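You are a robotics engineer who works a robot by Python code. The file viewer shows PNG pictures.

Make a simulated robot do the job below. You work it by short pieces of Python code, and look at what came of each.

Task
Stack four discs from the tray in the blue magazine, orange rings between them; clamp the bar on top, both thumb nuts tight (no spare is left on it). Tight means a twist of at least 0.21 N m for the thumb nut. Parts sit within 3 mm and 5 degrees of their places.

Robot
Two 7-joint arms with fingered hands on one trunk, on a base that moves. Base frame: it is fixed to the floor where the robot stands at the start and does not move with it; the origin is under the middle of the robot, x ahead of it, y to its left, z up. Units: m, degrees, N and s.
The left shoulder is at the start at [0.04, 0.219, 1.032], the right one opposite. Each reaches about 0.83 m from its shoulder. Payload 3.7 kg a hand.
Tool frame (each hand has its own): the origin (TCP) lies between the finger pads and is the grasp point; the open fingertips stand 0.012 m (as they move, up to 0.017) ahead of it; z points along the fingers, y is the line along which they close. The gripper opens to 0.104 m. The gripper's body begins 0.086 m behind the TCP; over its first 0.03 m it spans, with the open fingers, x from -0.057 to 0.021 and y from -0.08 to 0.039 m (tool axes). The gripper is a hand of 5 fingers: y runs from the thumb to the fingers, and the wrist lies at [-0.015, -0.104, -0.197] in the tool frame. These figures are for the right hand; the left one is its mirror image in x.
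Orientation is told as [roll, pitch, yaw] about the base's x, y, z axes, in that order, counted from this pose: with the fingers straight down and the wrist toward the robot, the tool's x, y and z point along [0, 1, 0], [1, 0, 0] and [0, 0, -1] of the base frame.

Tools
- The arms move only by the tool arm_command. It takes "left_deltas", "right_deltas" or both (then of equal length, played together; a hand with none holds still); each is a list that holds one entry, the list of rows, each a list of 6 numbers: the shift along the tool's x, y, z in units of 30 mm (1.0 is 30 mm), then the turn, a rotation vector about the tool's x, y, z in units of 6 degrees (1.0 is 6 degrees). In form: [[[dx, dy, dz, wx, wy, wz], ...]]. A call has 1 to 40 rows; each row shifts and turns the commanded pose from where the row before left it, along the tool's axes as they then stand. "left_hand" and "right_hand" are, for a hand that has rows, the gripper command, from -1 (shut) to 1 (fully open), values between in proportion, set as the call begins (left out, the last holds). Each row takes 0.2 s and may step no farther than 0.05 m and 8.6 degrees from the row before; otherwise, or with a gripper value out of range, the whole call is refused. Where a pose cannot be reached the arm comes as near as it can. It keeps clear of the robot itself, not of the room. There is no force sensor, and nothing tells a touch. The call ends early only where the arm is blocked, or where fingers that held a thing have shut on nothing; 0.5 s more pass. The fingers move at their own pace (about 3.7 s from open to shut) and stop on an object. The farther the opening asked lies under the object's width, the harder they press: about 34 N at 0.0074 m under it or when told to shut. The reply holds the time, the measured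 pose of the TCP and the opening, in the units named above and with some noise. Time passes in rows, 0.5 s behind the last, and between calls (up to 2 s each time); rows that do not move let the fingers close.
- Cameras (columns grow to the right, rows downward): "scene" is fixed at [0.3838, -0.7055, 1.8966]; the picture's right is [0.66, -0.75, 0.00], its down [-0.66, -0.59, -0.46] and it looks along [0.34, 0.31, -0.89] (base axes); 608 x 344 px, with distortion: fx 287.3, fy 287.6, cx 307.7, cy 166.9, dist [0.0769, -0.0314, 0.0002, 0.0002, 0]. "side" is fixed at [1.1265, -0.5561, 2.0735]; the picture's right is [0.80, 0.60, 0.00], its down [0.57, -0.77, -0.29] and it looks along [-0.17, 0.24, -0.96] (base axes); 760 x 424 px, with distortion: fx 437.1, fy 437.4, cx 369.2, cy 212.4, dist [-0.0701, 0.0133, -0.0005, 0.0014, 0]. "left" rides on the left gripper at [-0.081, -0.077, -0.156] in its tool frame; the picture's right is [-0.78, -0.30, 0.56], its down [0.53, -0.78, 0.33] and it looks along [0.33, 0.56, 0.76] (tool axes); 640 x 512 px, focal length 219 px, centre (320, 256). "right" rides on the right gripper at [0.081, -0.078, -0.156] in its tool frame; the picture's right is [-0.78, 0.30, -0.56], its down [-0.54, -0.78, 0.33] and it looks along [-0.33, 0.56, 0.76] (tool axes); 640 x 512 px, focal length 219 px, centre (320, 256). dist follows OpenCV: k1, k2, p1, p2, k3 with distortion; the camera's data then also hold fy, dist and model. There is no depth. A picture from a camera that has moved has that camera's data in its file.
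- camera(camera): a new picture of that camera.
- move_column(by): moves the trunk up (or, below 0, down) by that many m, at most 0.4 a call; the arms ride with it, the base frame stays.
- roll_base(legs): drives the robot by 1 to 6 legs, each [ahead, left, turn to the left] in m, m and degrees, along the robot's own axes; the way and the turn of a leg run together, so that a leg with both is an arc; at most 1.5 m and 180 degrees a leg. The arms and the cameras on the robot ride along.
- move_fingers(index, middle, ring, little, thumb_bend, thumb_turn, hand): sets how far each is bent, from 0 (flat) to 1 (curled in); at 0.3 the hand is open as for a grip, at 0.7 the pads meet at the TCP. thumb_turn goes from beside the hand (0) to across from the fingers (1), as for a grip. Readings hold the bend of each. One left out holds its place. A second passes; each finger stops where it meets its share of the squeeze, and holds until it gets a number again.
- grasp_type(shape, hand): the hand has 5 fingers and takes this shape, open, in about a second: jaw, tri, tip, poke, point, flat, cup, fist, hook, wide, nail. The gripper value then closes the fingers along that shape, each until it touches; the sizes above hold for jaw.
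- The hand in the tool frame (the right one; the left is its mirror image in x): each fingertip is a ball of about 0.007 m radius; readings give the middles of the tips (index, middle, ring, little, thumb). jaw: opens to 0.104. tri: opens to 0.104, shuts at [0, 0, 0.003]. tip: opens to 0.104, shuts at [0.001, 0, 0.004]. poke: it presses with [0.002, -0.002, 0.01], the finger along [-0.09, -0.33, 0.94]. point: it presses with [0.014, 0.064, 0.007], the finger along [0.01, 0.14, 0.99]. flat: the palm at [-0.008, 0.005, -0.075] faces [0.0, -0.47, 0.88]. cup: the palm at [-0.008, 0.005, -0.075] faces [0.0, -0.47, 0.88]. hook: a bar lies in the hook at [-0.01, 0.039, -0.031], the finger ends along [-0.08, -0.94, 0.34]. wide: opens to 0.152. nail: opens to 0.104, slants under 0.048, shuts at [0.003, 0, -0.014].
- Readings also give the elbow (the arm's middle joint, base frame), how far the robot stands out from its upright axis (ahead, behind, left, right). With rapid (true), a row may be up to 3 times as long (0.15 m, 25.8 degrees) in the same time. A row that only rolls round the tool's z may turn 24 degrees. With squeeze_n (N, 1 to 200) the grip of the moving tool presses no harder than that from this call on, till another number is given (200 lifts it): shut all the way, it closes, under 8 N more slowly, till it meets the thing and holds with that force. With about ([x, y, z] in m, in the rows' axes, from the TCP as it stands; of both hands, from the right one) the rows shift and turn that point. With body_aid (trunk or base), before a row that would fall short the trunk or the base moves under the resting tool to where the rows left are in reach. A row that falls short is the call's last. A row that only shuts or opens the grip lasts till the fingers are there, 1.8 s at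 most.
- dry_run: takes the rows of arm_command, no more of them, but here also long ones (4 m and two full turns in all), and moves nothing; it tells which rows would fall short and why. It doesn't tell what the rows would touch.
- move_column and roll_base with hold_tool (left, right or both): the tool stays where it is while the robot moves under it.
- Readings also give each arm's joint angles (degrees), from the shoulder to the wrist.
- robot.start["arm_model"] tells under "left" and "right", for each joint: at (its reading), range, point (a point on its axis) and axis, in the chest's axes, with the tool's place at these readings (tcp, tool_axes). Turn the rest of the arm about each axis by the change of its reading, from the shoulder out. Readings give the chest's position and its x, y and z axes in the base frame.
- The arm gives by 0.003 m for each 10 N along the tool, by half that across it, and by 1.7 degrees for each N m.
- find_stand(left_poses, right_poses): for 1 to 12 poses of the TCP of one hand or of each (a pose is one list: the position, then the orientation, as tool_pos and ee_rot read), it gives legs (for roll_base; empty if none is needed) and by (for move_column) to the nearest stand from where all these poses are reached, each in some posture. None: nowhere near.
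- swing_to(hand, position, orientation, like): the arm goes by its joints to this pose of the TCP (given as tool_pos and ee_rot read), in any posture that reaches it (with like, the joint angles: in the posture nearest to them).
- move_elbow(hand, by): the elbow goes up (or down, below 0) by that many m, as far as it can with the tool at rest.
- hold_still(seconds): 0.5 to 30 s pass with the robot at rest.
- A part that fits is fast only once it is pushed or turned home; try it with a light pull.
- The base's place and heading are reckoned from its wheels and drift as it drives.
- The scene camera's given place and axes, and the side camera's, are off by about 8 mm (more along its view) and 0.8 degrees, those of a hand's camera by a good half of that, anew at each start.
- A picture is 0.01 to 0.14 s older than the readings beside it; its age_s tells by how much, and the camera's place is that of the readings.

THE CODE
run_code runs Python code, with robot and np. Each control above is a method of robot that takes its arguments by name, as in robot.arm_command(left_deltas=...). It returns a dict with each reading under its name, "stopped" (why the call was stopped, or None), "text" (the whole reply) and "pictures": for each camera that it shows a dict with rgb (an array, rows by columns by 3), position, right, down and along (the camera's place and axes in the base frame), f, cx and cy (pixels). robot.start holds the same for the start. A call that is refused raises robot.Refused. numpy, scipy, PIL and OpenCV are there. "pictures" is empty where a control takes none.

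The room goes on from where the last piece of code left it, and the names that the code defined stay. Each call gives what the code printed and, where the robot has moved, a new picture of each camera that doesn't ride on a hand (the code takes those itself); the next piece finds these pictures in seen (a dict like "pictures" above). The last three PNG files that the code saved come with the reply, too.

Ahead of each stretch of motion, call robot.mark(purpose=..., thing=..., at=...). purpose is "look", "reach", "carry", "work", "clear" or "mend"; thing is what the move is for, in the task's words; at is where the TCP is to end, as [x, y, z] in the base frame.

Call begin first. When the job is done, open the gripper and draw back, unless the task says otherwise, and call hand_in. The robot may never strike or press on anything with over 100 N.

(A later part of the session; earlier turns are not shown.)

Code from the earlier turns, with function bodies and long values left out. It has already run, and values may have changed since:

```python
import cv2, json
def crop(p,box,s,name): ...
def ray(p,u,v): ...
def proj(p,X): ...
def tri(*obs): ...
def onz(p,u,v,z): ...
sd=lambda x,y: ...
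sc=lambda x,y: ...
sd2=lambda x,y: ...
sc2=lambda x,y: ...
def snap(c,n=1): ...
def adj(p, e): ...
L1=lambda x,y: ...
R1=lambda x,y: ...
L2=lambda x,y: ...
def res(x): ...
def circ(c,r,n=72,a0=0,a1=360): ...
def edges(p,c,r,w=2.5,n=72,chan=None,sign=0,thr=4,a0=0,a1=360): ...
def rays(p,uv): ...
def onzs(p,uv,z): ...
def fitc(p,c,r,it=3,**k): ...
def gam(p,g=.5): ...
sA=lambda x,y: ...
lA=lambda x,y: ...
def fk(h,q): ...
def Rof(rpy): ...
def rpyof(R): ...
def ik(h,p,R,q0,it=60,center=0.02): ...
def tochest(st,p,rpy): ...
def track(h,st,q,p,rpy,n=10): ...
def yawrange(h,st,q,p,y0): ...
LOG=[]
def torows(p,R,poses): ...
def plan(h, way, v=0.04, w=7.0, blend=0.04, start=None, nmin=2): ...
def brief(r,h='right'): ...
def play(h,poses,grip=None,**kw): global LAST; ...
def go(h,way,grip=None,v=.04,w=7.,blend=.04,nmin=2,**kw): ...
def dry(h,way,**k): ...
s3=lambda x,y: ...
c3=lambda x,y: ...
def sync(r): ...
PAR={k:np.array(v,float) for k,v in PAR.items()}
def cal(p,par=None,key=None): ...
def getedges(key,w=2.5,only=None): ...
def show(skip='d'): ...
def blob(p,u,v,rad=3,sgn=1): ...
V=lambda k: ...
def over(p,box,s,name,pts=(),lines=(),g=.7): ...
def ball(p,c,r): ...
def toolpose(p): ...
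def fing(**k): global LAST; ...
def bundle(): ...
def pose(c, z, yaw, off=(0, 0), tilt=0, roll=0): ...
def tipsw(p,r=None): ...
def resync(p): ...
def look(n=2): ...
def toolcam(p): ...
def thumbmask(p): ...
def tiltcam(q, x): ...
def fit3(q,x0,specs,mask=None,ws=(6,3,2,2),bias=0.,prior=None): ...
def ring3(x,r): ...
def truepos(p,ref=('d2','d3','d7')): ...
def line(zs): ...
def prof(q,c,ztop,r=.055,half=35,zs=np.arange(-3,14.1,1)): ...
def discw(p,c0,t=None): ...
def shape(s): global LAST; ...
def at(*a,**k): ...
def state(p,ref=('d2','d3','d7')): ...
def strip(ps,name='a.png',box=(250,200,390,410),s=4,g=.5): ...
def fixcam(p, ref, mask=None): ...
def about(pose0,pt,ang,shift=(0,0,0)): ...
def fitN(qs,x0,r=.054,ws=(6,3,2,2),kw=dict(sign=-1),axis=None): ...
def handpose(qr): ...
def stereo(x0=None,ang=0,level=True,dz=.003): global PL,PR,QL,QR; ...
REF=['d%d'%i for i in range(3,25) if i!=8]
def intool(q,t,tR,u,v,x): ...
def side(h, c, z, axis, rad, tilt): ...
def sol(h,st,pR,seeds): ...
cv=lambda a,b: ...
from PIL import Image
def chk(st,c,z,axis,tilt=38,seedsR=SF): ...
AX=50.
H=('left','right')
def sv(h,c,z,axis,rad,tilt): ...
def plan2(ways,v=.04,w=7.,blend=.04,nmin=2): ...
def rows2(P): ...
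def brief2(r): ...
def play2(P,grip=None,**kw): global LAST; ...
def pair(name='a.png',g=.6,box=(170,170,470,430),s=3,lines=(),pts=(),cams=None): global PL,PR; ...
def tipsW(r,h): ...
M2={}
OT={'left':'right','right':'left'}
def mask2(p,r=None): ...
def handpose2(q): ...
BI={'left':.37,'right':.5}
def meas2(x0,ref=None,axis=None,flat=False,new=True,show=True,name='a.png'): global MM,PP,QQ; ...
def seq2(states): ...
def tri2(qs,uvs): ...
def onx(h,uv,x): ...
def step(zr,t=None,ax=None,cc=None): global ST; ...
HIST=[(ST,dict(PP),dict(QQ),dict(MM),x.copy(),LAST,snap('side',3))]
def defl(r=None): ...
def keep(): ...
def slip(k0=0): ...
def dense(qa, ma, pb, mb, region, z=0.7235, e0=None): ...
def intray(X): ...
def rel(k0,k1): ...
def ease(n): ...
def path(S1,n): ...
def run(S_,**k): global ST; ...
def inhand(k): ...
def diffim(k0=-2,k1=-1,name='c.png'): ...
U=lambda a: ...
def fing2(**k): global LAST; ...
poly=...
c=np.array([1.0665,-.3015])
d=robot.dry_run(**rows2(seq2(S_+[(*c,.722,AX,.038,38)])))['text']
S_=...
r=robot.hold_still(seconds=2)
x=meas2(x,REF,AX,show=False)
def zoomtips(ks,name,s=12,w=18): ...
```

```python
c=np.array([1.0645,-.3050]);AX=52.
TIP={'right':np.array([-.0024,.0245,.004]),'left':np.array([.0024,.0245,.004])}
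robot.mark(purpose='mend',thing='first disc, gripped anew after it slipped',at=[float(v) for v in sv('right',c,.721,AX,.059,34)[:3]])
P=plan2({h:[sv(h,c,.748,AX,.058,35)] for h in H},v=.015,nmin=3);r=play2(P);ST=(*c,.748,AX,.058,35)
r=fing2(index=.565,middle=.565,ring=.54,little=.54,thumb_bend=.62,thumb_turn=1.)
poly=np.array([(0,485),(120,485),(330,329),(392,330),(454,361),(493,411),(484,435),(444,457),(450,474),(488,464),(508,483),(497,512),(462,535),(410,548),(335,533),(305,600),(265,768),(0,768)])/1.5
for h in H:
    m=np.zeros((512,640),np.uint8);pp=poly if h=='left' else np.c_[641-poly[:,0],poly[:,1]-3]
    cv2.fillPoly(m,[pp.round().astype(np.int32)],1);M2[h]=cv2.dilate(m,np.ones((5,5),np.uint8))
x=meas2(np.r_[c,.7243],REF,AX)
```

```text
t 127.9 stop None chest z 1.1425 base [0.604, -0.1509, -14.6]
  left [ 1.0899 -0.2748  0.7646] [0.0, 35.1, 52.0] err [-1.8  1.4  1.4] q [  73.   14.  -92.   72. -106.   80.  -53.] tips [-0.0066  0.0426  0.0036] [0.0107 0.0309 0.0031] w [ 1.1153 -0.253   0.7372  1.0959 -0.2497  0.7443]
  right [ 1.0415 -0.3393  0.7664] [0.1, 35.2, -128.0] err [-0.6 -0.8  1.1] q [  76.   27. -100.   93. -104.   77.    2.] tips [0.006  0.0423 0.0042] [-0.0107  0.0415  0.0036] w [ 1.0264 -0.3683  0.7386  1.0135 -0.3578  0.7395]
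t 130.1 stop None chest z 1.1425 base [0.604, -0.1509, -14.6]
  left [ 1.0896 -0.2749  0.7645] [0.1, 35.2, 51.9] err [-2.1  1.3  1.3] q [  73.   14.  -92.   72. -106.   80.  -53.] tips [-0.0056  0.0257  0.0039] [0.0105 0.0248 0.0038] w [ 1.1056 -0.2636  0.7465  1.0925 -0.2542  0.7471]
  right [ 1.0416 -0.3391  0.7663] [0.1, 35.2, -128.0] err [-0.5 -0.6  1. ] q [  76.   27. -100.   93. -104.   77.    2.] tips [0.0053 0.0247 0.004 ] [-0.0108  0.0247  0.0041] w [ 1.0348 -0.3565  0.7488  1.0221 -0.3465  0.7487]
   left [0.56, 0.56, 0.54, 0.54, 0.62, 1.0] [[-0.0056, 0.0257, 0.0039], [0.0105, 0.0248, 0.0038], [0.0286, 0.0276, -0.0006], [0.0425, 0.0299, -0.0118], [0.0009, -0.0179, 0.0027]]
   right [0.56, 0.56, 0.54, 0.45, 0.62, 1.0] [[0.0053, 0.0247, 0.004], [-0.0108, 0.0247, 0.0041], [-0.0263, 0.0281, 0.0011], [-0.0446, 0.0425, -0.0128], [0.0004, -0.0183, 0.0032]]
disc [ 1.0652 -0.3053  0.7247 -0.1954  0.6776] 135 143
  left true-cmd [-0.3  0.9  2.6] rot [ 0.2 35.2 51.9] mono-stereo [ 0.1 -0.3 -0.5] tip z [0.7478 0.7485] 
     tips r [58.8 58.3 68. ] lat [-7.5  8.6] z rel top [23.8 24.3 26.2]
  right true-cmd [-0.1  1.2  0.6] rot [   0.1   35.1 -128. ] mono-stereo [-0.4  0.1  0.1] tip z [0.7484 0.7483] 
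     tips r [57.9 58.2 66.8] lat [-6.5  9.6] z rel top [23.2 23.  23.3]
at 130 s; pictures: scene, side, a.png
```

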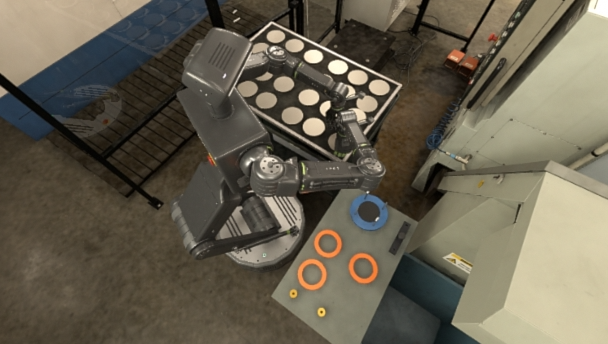

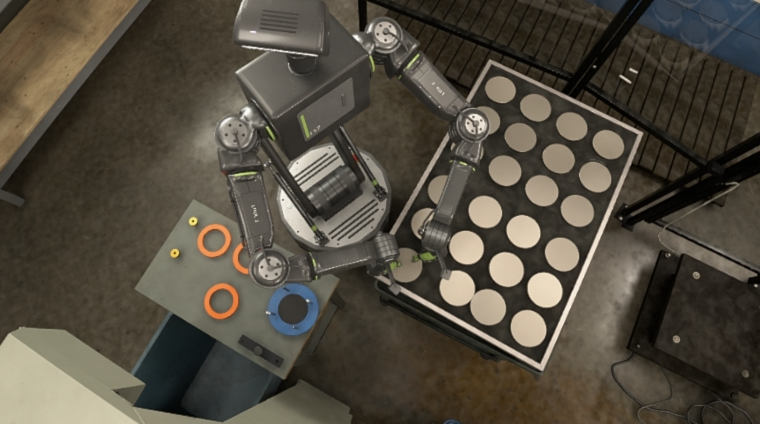

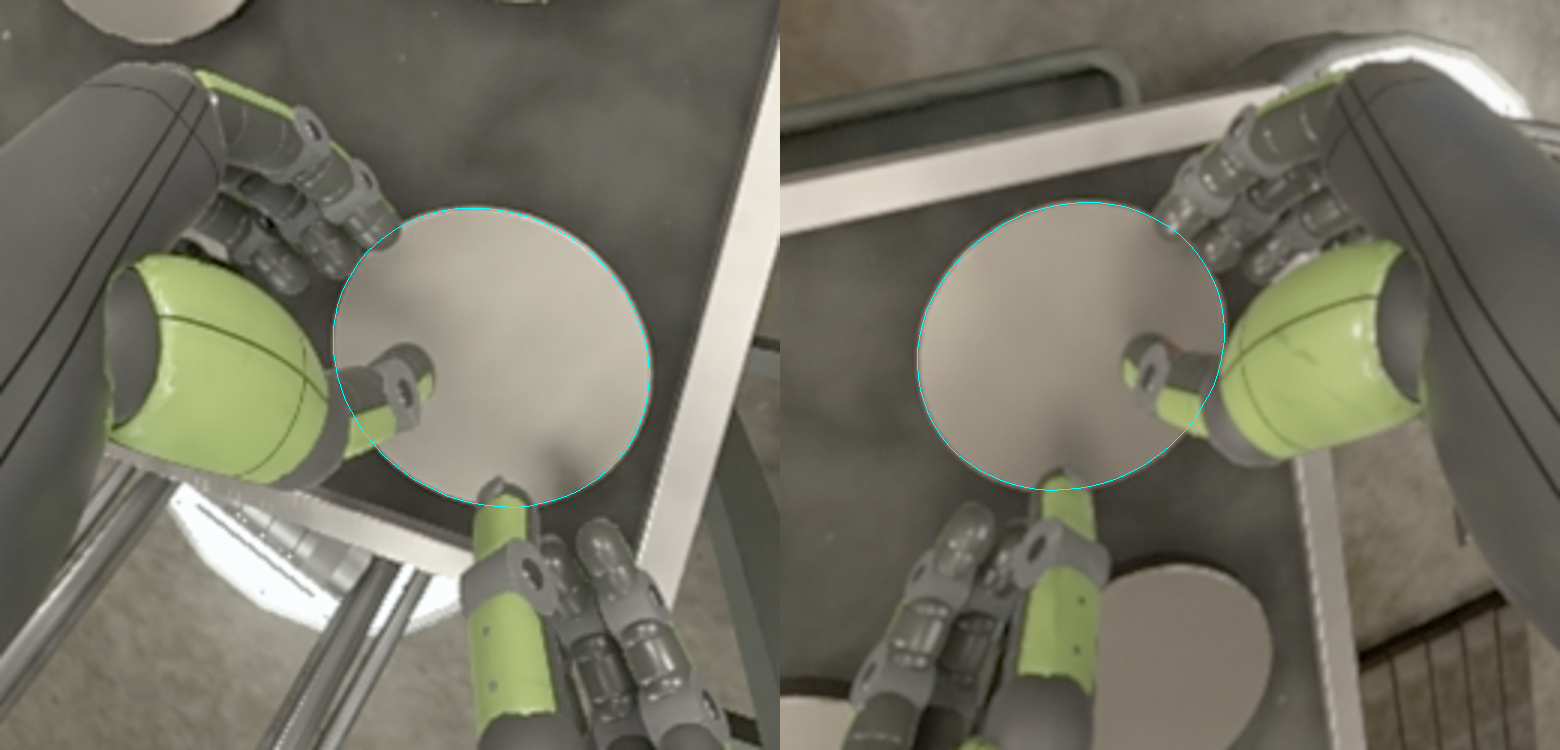

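```python
r=fing(ring=.57,little=.58)
AX=50.;c=np.array([1.0656,-.3059])
def gripseq(c,ax,z0=.7205,rad=.0485):
    return [(*c,z0+dz,ax,rd,t) for dz,rd,t in[(.019,.064,35),(.009,.066,34.3),(.003,.064,33.5),(0,.062,33),(-.001,.059,33),(-.001,.055,33.6),(-.0006,(rad+.055)/2,34.2),(-.0003,rad,34.7)]]
if r['right_bend'][3]>.5:
    r=run(gripseq(c,AX));x=meas2(x,REF,AX,show=False);keep();zoomtips([-1],'a.png')
```

```text
t 131.0 stop None pos [1.0416, -0.3391, 0.7663] rot [0.1, 35.2, -128.0] err mm [-0.5 -0.6  1. ] w 0.0292 q [76.1, 27.0, -99.6, 92.8, -103.8, 76.7, 2.4] chest z 1.1425
 bend [0.56, 0.56, 0.56, 0.57, 0.62, 1.0] tips [[0.0053, 0.0247, 0.004], [-0.0108, 0.0247, 0.0041], [-0.0269, 0.0249, 0.0008], [-0.0421, 0.0267, -0.012], [0.0004, -0.0183, 0.0032]]
t 133.1 stop None chest z 1.1425 base [0.604, -0.1509, -14.6]
  left [ 1.091  -0.2765  0.7399] [0.1, 33.7, 50.2] err [3.4 8.9 4.6] q [  71.   11.  -94.   68. -108.   78.  -56.] tips [-0.0073  0.0259  0.0046] [0.0113 0.0281 0.0037] w [ 1.1088 -0.2666  0.7217  1.096  -0.2529  0.7212]
  right [ 1.0418 -0.3379  0.7402] [0.0, 33.2, -129.9] err [-6.4 -6.7  2.8] q [  74.   24. -101.   88. -105.   76.    3.] tips [0.0062 0.0262 0.0055] [-0.0106  0.0271  0.0048] w [ 1.0344 -0.3564  0.7213  1.0208 -0.3465  0.7213]
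  give left [ 8.8 -1.1  1.3] [ 0.34 -1.09  0.32] bend [0.54, 0.54, 0.54]
  give right [-7.2 -1.2  1. ] [-0.09  1.47 -0.16] bend [0.55, 0.54, 0.55]
disc [ 1.0651 -0.3056  0.725  -0.4329  0.6093] 119 119
  left true-cmd [4.7 6.7 6.5] rot [ 0.  33.7 50.2] mono-stereo [-0. -0. -0.] tip z [0.7236 0.7232] 
     tips r [58.2 60.  66.3] lat [-10.8   7.8] z rel top [-0.6 -1.1  2.7]
  right true-cmd [-5.9 -5.6  1.4] rot [   0.    33.3 -129.9] mono-stereo [ 0.   0.1 -0.2] tip z [0.7198 0.7199] 
     tips r [58.  59.  63.9] lat [-8.9  7.9] z rel top [-5.8 -5.8 -1.5]
at 133 s; pictures: scene, side, a.png
```

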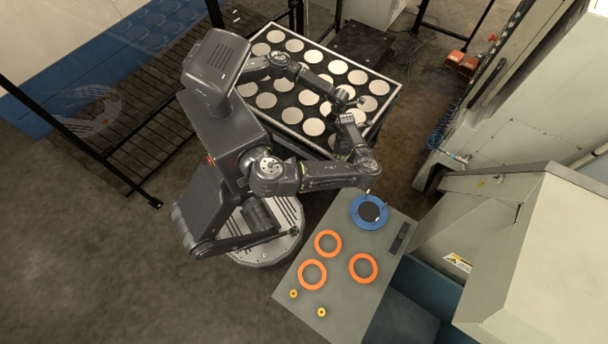

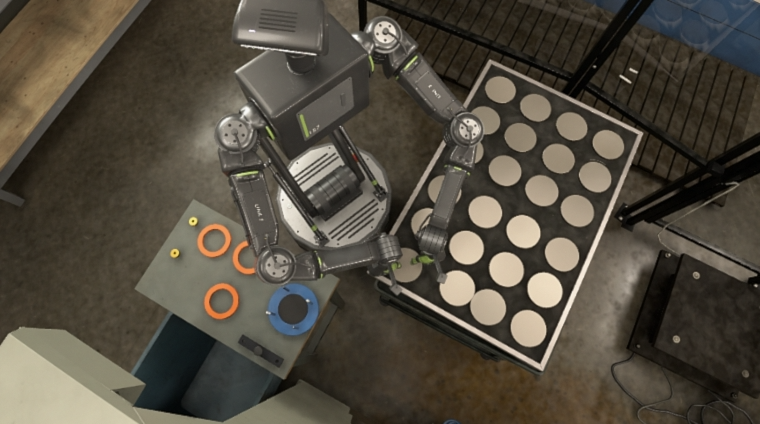

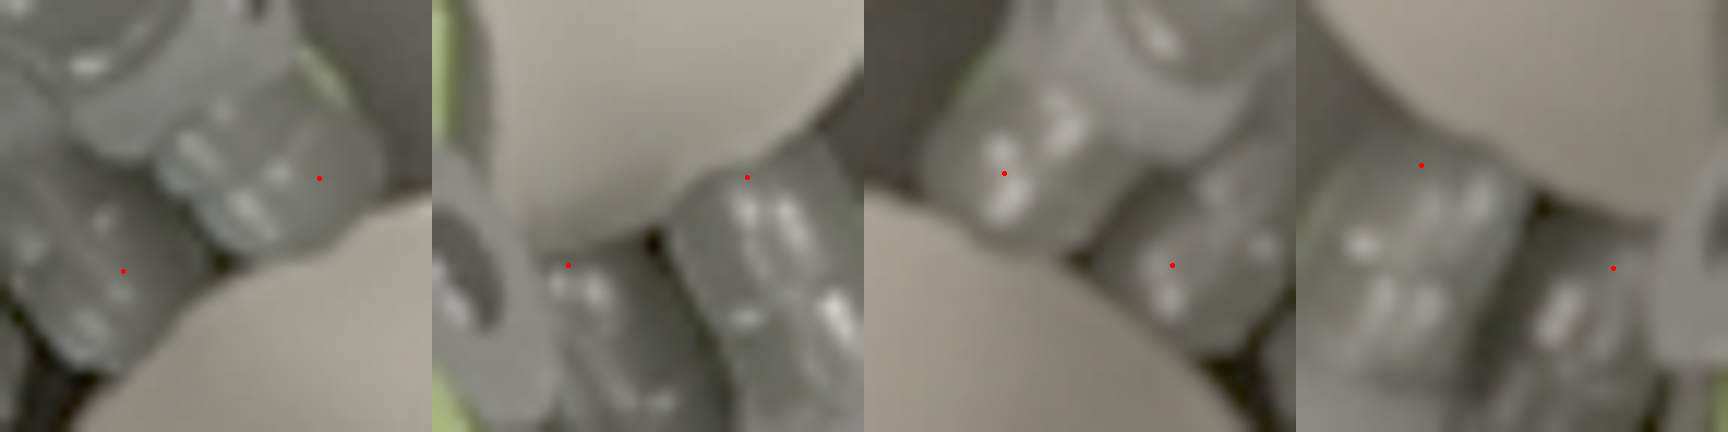

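```python
def hopseq(c0,ax0,c1,ax1,rad=.0475,t=35,dz=0):
    Z=[.7235,.731,.740,.7435,.7435,.7435,.7415,.7365,.7325];Sx=[0,.01,.08,.27,.52,.77,.94,1,1]
    return [(*(c0+s*(c1-c0)),z+dz,ax0+s*(ax1-ax0),rad,t) for z,s in zip(Z,Sx)]
stg=PAR['d3']+.037*np.array([np.cos(np.radians(-32)),np.sin(np.radians(-32))])
S_=hopseq(c,AX,stg+[0,-.001],58.)
d=robot.dry_run(**rows2(seq2(S_)))['text'];print(d)
if d.startswith('every'):
    robot.mark(purpose='carry',thing='first disc, onto its neighbour to get under its edge',at=[float(v) for v in sv('right',stg,.73,58,.059,34)[:3]])
    r=run(S_);AX=58.;c=np.array(ST[:2]);REF=[n for n in REF if n!='d3']
    x=meas2(np.r_[stg,.734],REF,AX);keep();zoomtips([-2,-1],'b.png')
    for k in(-2,-1):inhand(k)
```

```text
every row is in reach
left fingertips at the last pose, as now bent (base frame): [[1.112, -0.137, 0.73], [1.097, -0.127, 0.729], [1.084, -0.116, 0.733], [1.076, -0.101, 0.741], [1.087, -0.164, 0.757]]
right fingertips at the last pose, as now bent (base frame): [[1.061, -0.221, 0.731], [1.046, -0.213, 0.731], [1.031, -0.206, 0.735], [1.015, -0.204, 0.745], [1.074, -0.188, 0.758]]
t 135.4 stop None chest z 1.1415 base [0.604, -0.151, -14.6]
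  left [ 1.096  -0.1485  0.747 ] [-0.1, 35.2, 58.0] err [-1.2  4.4 -0.7] q [  70.   34.  -93.   88. -108.   76.  -50.] tips [-0.0058  0.0247  0.0036] [0.0105 0.0251 0.0036] w [ 1.1105 -0.1362  0.7298  1.0969 -0.1273  0.7296]
  right [ 1.0661 -0.2021  0.7529] [0.3, 35.0, -121.8] err [0.4 0.1 3.1] q [  74.    4.  -99.   77. -104.   78.    3.] tips [0.0053 0.0206 0.0029] [-0.0101  0.0122 -0.002 ] w [ 1.0626 -0.2178  0.7387  1.0517 -0.2062  0.7475]
  give left [ 1.  -0.4 -2.3] [ 0.12 -0.04  0.18] bend [0.57, 0.56, 0.54]
  give right [ 0.4 -1.2  3.1] [-0.37 -0.1  -0.11] bend [0.6, 0.7, 0.56]
disc [  1.101   -0.1679   0.7621  -9.165  -34.6908] 1 1
  left true-cmd [0.5 2.5 1.6] rot [-0.1 35.2 58. ] mono-stereo [-0. -0.  0.] tip z [0.7321 0.7319] 
     tips r [35.  46.  60.9] lat [23.6 37.3] z rel top [-26.1 -17.3  -6.3]
  right true-cmd [1.1 0.4 3.7] rot [   0.4   35.3 -121.7] mono-stereo [0. 0. 0.] tip z [0.7392 0.748 ] 
     tips r [66.2 62.5 80.4] lat [14.2 22.3] z rel top [-4.5 10.5 13.1]
  in left [  3.6 -22.4  35.2] -0.2 [0.0286, 0.0276, -0.0006] [0.0009, -0.0179, 0.0027]
  in right [ -2.6 -24.6  32.6] 0.2 [-0.0269, 0.0252, 0.0008] [0.0004, -0.0183, 0.0032]
  in left [-12.1 -18.1  -2.9] 34.0 [0.0286, 0.0276, -0.0006] [0.0009, -0.0179, 0.0027]
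  in right [ 11.3 -43.2  20.1] -33.8 [-0.0267, 0.0262, 0.0007] [0.0004, -0.0183, 0.0032]
at 136 s; pictures: scene, side, a.png, b.png
```

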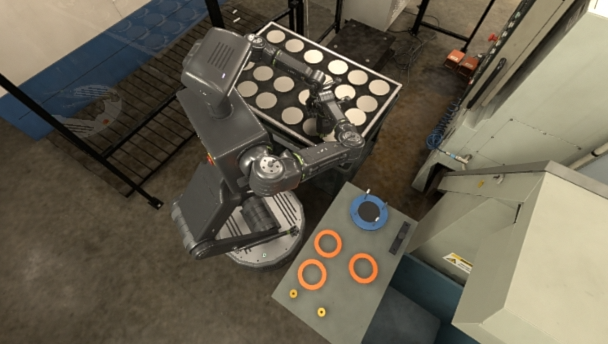

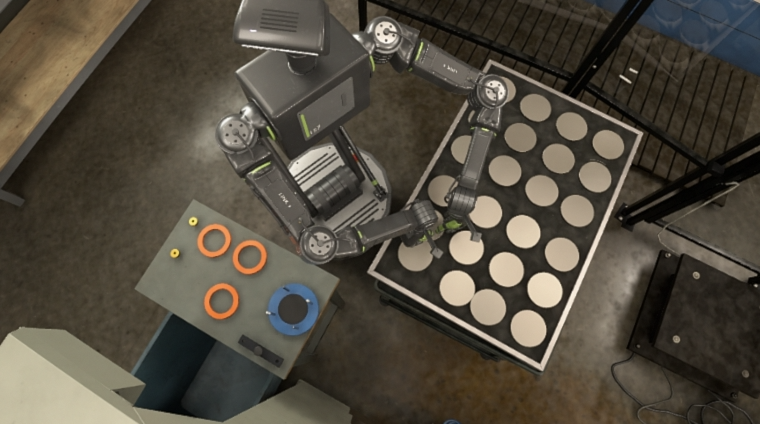

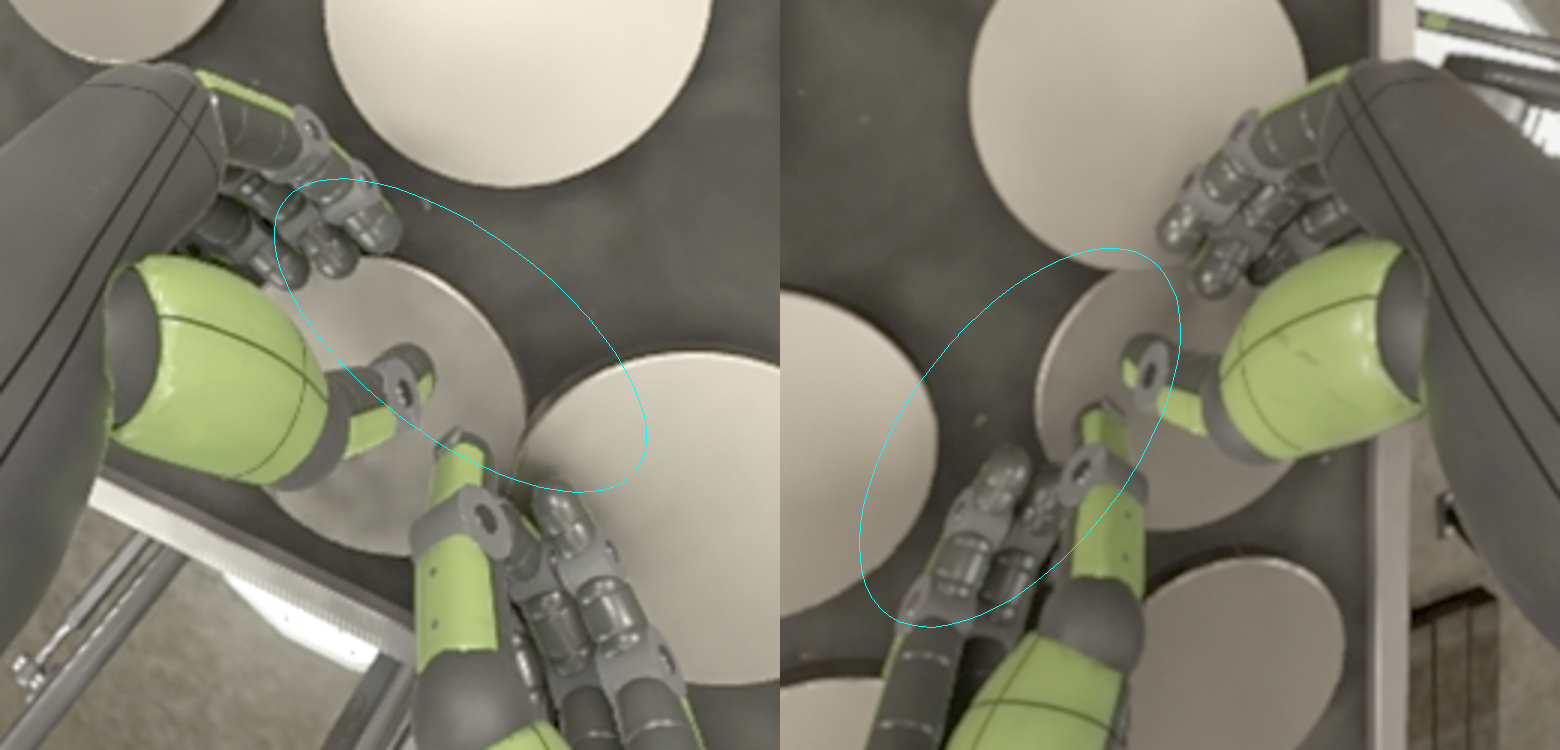

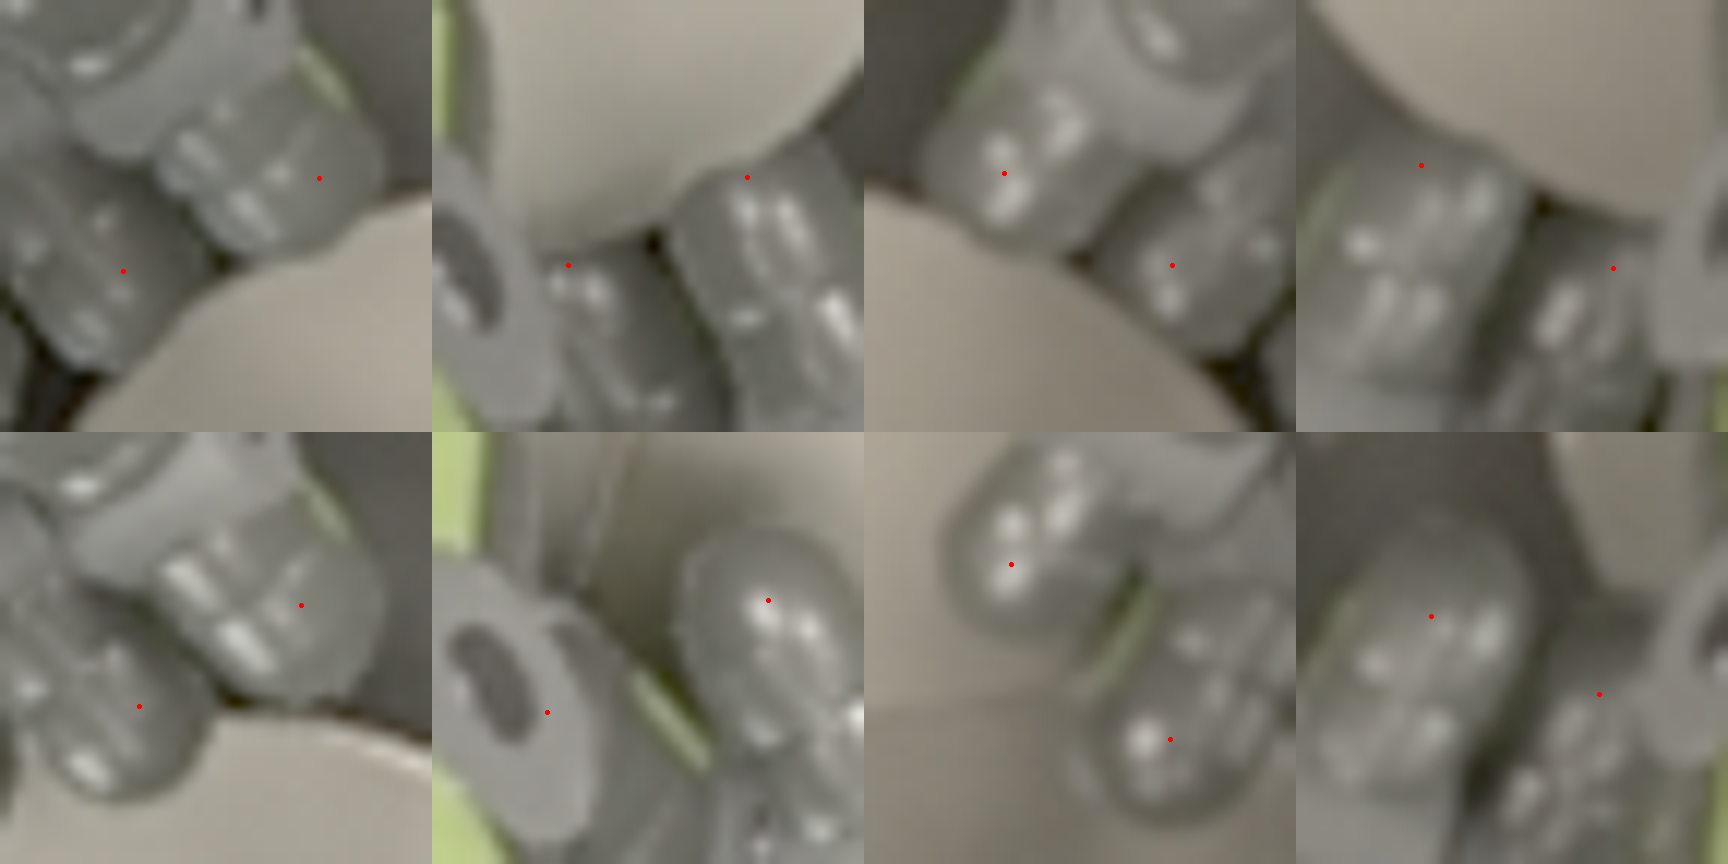

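```python
x1,n1,_=fitN([(QQ[h],MM[h],BI[h]) for h in H],[1.066,-.256,.729,5,1],ws=(10,6,4,2,2));print(x1,n1)
x3,n3,_=fitN([(QQ[h],MM[h],BI[h]) for h in H],[1.0475,-.1548,.7243,0,0],ws=(8,4,2,2));print(x3,n3)
pair('a.png',cams=[QQ[h] for h in H],box=(150,130,560,480),s=2,lines=[ring3(x1,.054),ring3(x3,.054)])
over(cal(snap('side',3)),(360,180,500,300),7,'b.png',[],[ring3(x1,.054),ring3(x3,.054)],g=.6)
```

```text
[ 1.0708 -0.2579  0.7287  4.5682  1.3863] 127
[ 1.0481 -0.1545  0.7238 -0.3737  0.8962] 77
at 136 s; pictures: a.png, b.png
```

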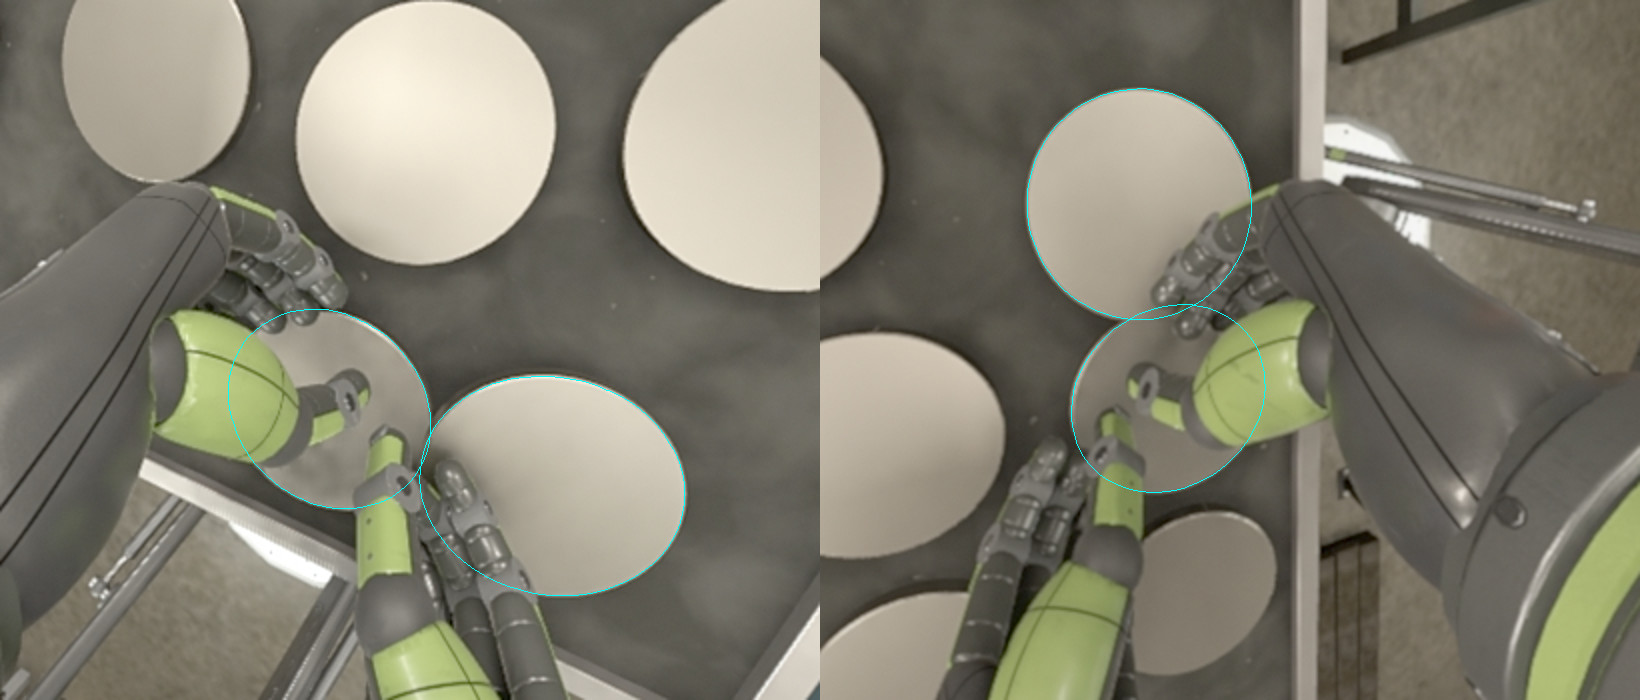

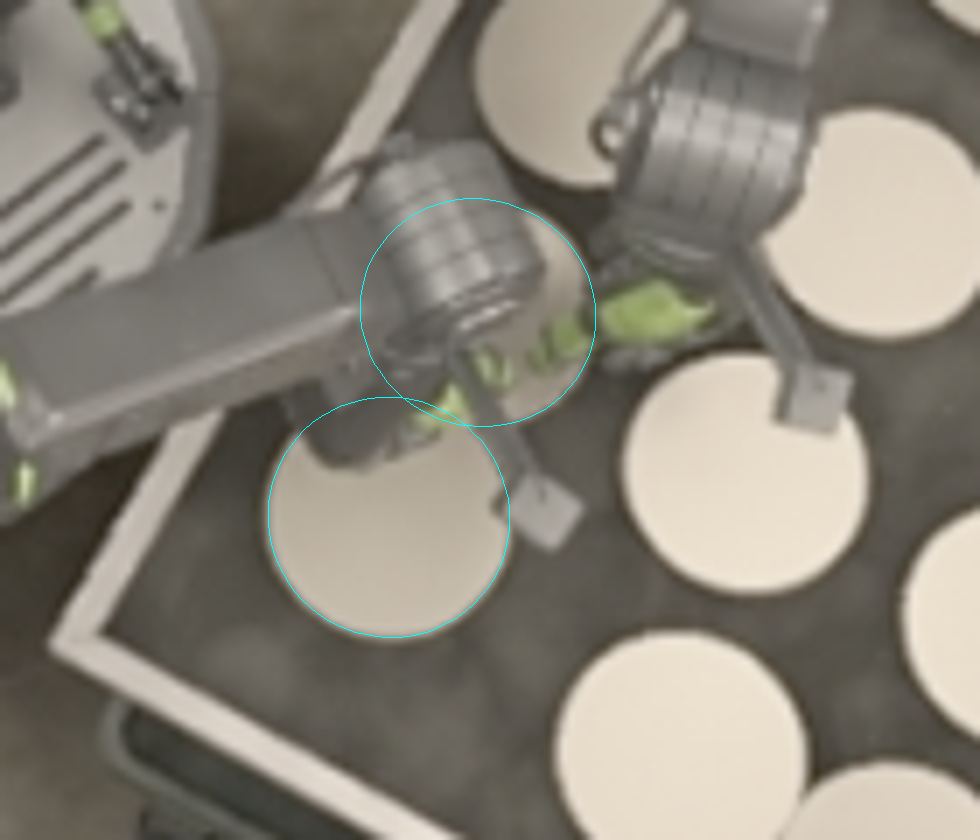

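```python
p0=x1[:2].copy();AP=84.
robot.mark(purpose='mend',thing='first disc, slid onto its neighbour',at=[float(v) for v in sv('right',stg,.727,AP,.06,34)[:3]])
v0=sv('right',c,.752,58,.05,35)
W={'left':[sv('left',stg,.745,58,.075,37)],'right':[v0,sv('right',p0,.748,AP,.066,35),sv('right',p0,.733,AP,.068,35)]}
r=play2(plan2(W,v=.03,blend=.015))
if r['right_bend'][1]>.59 or r['right_bend'][0]>.59:r=fing(index=.565,middle=.565)
ST=(*p0,.733,AP,.068,35)
x=meas2(x1,REF,AP)
```

```text
t 138.1 stop None chest z 1.1426 base [0.604, -0.1509, -14.6]
  left [ 1.1114 -0.1257  0.7622] [0.2, 36.8, 58.2] err [-0.7  2.3  1.4] q [  71.   38.  -92.   88. -105.   76.  -56.] tips [-0.0058  0.0247  0.0036] [0.0105 0.0251 0.0036] w [ 1.1256 -0.1138  0.7445  1.1119 -0.1049  0.7443]
  right [ 1.0692 -0.309   0.752 ] [-0.1, 35.2, -95.7] err [ 0.8 -0.6  1.7] q [  76.   20. -100.   80. -102.   74.  -35.] tips [0.0052 0.0371 0.0048] [-0.0101  0.0122 -0.002 ] w [ 1.0716 -0.3369  0.7267  1.058  -0.3191  0.7466]
t 139.4 stop None pos [1.0692, -0.3088, 0.752] rot [-0.2, 35.2, -95.8] err mm [ 0.8 -0.4  1.7] w 0.0289 q [75.7, 19.6, -100.5, 80.3, -102.3, 74.3, -34.7] chest z 1.1426
 bend [0.56, 0.56, 0.56, 0.57, 0.62, 1.0] tips [[0.006, 0.0249, 0.0037], [-0.011, 0.0247, 0.0044], [-0.0267, 0.0262, 0.0007], [-0.0421, 0.0267, -0.012], [0.0004, -0.0183, 0.0032]]
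disc [ 1.0716 -0.2578  0.7298  5.2135  1.639 ] 202 208
  left true-cmd [-0.1  1.   1.5] rot [ 0.2 36.7 58.2] mono-stereo [-0.  0.  0.] tip z [0.7447 0.7445] 
     tips r [153.4 157.7 168.1] lat [-39.1 -24.6] z rel top [3.4 2.1 2.4]
  right true-cmd [1.4 1.1 1.3] rot [ -0.5  35.1 -95.9] mono-stereo [ 0.1 -0.1  0. ] tip z [0.7343 0.7339] 
     tips r [67.6 67.1 73.8] lat [-9.1  7.8] z rel top [10.7  9.7 11.7]
at 139 s; pictures: scene, side, a.png
```

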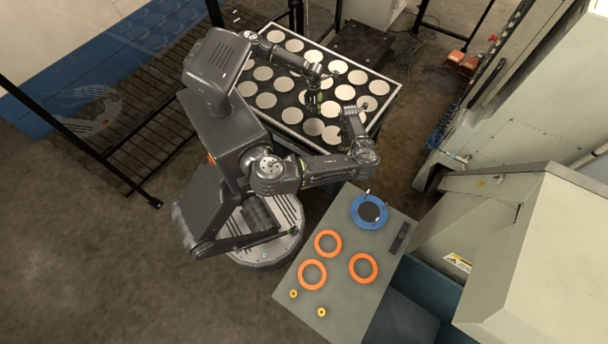

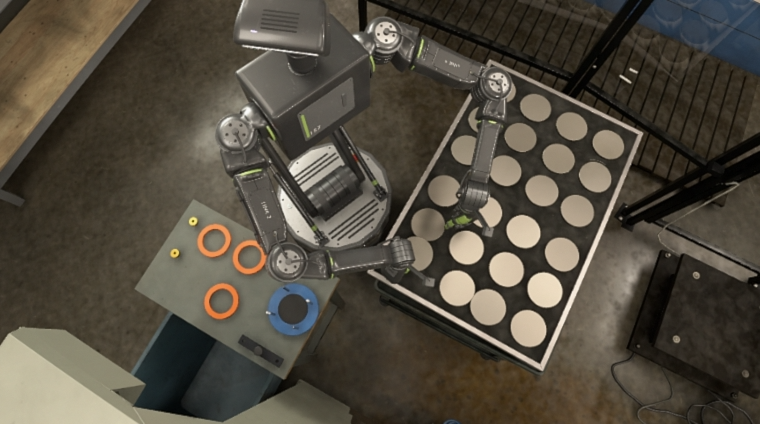

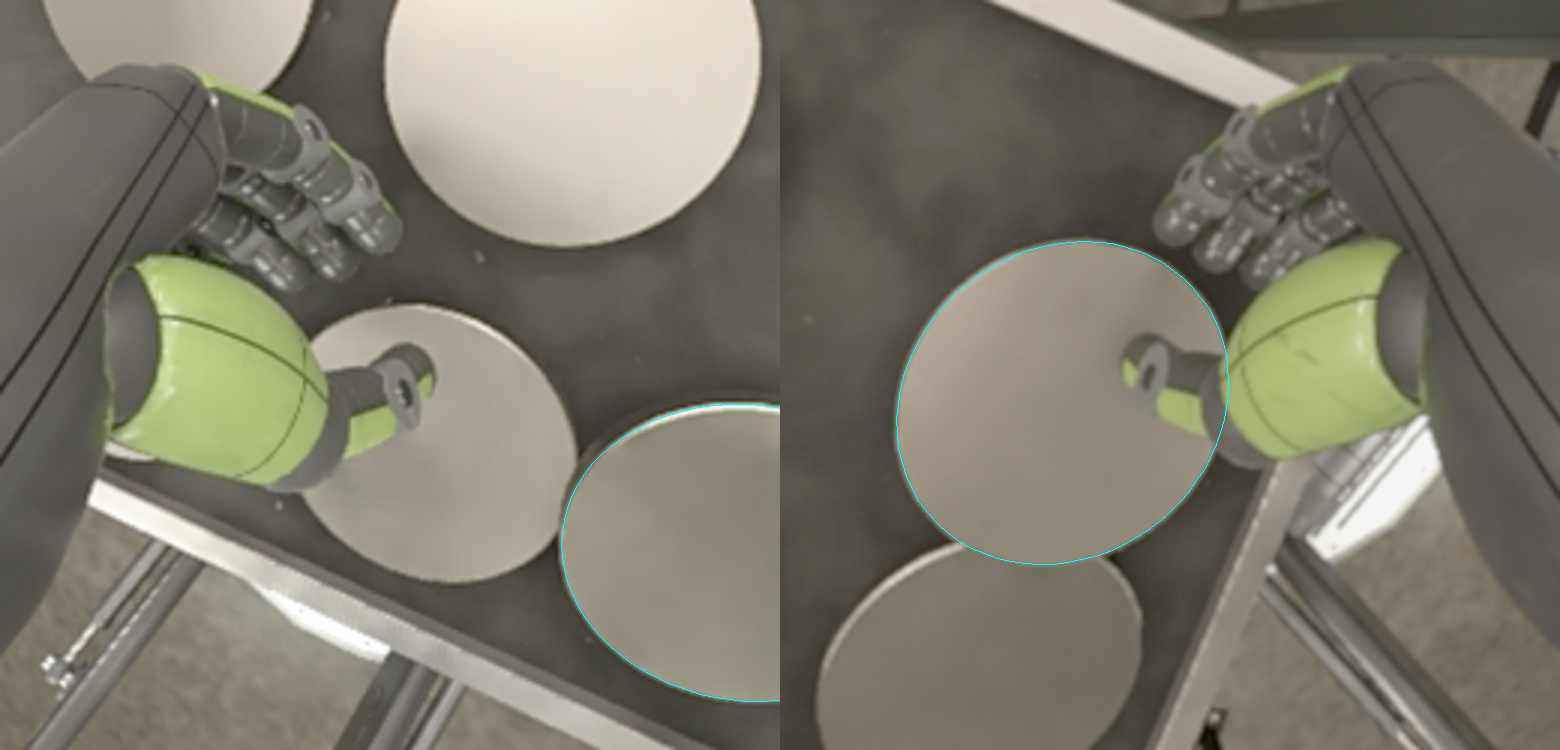

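```python
u=np.array([np.cos(np.radians(AP)),np.sin(np.radians(AP))]);p0=np.array([1.0705,-.258])
def one(h,states):return [(lambda v:(v[:3],Rof(v[3:])))(sv(h,s[:2],*s[2:])) for s in states]
S_=[(*(p0+u*s),z,AP,.060,35) for s,z in[(-.007,.727),(-.004,.7225),(0,.7212),(.007,.7212),(.017,.7212),(.028,.7212),(.038,.7212),(.045,.7212)]]
r=play('right',one('right',S_));ST=S_[-1];defl();print(r['right_fingertips'])
x=meas2(np.r_[p0+u*.043,.7315],REF,AP)
x1,n1,_=fitN([(QQ[h],MM[h],BI[h]) for h in H],np.r_[p0+u*.043,.7315,7,3],ws=(10,6,4,2,2));print(x1,n1)
x3,n3,_=fitN([(QQ[h],MM[h],BI[h]) for h in H],[1.0475,-.1548,.7243,0,0],ws=(8,4,2,2));print(x3,n3)
pair('a.png',cams=[QQ[h] for h in H],box=(150,130,560,480),s=2,lines=[ring3(x1,.054),ring3(np.r_[PAR['d3'],.7243,0,0],.054)])
```

```text
t 141.5 stop None pos [1.0731, -0.2566, 0.7401] rot [-0.2, 34.8, -96.0] err mm [-0.6 -0.8  1.6] w 0.0284 q [74.0, 11.4, -100.8, 75.1, -103.3, 74.8, -31.1] chest z 1.1426
  give left [-0.7  0.7 -1.7] [ 0.07 -0.55  0.19] bend [0.57, 0.56, 0.54]
  give right [-2.2 -0.2 -0.1] [ 0.05  0.28 -0.2 ] bend [0.56, 0.57, 0.56]
[[0.0047, 0.025, 0.0049], [-0.0101, 0.0242, 0.0041], [-0.0267, 0.0262, 0.0007], [-0.0421, 0.0267, -0.012], [0.0004, -0.0183, 0.0032]]
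disc [ 1.088  -0.2175  0.7311  5.9772  4.2988] 163 180
  left true-cmd [-0.2  1.   1.6] rot [ 0.2 36.7 58.2] mono-stereo [-0.  -0.1 -0.2] tip z [0.7448 0.7446] 
     tips r [109.9 114.6 126.1] lat [-26.3 -11.9] z rel top [5.7 3.6 3.1]
  right true-cmd [ 0.4 -1.1 -0.4] rot [ -0.4  34.9 -96.2] mono-stereo [-0.  0. -0.] tip z [0.7198 0.721 ] 
     tips r [59.4 62.1 72.1] lat [ 4.4 19.2] z rel top [-6.1 -6.2 -5.6]
[ 1.088  -0.2175  0.7311  5.9759  4.2919] 164
[ 1.0486 -0.1554  0.7244  0.8664  0.5464] 137
at 141 s; pictures: scene, side, a.png
```

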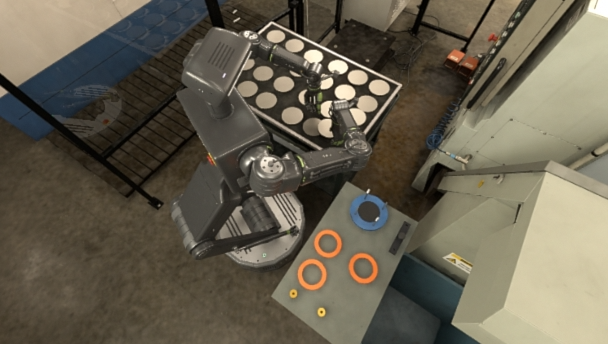

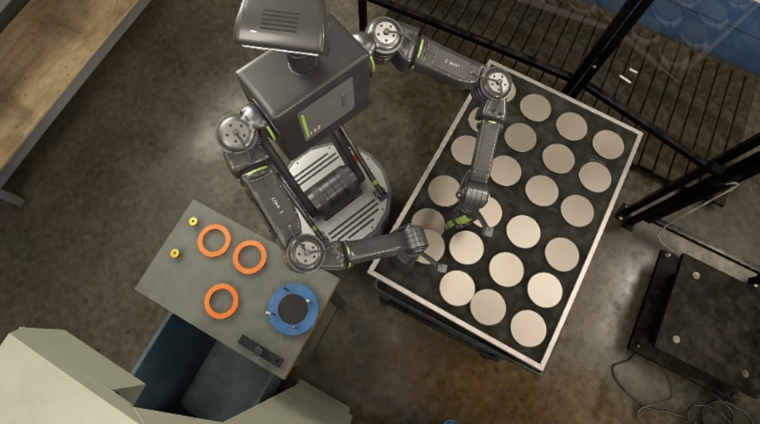

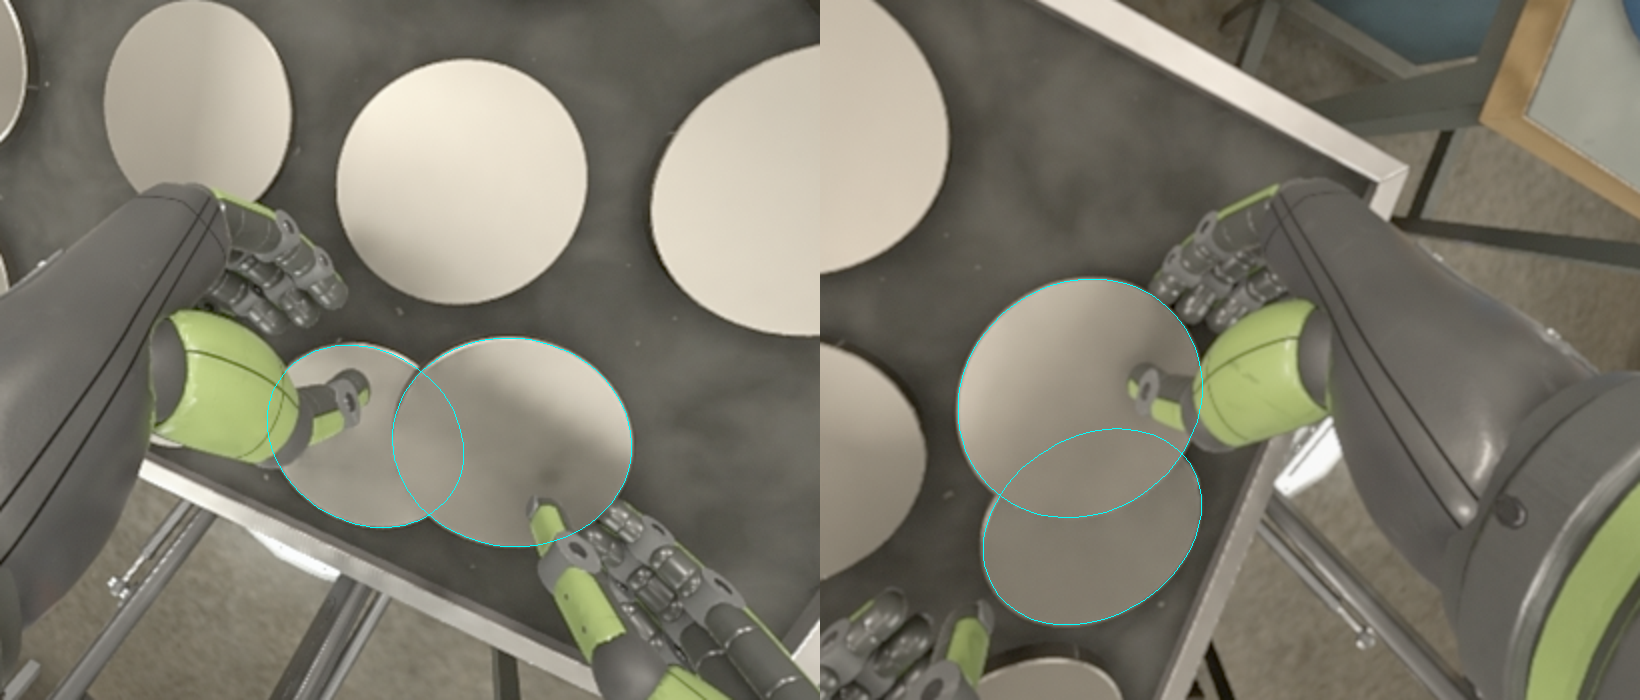

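```python
p0=np.array([1.0873,-.2172]);AP=113.;u=np.array([np.cos(np.radians(110)),np.sin(np.radians(110))])
S_=[(1.079,-.215,.7228,90,.0635,35),(1.085,-.2168,.7235,98,.0645,35),(*p0,.7235,106,.0645,35),(*p0,.7225,112,.063,35)]+[(*(p0+u*s),z,AP,.060,35) for s,z in[(.002,.7215),(.010,.7215),(.019,.722),(.028,.7235),(.036,.7255),(.041,.726)]]
r=play('right',one('right',S_));ST=S_[-1];defl()
x=meas2(np.r_[p0+u*.04,.7335],REF,AP,show=False)
x1,n1,_=fitN([(QQ[h],MM[h],BI[h]) for h in H],x,ws=(10,6,4,2,2));print(x1,n1)
pair('a.png',cams=[QQ[h] for h in H],box=(150,130,560,480),s=2,lines=[ring3(x1,.054),ring3(np.r_[PAR['d3'],.7243,0,0],.054)])
```

```text
t 144.0 stop None pos [1.0917, -0.2156, 0.7451] rot [-0.2, 34.6, -67.2] err mm [-0.8  1.3  1.8] w 0.0332 q [74.8, 1.9, -101.0, 61.9, -100.6, 74.0, -64.0] chest z 1.1426
  give left [-0.4  1.2 -1.5] [-0.28 -0.49  0.17] bend [0.57, 0.56, 0.54]
  give right [-0.1  0.4  0.1] [ 0.04  0.35 -0.31] bend [0.54, 0.53, 0.56]
disc [ 1.0764 -0.1806  0.734  -0.2512  0.3998] 103 107
  left true-cmd [-0.1  1.5  1.4] rot [ 0.2 36.7 58.2] mono-stereo [0.  0.1 0.1] tip z [0.7446 0.7444] 
     tips r [82.6 83.  91.2] lat [-71.5 -62.4] z rel top [11.2 10.9 12.8]
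  right true-cmd [0.  0.  0.5] rot [ -0.1  34.7 -67.1] mono-stereo [-0.1  0.  -0.2] tip z [0.7247 0.7231] 
     tips r [62.  62.1 66.1] lat [-7.3 10.1] z rel top [ -9.4 -11.1  -5.9]
[ 1.0764 -0.1806  0.734  -0.2596  0.401 ] 103
at 144 s; pictures: scene, side, a.png
```

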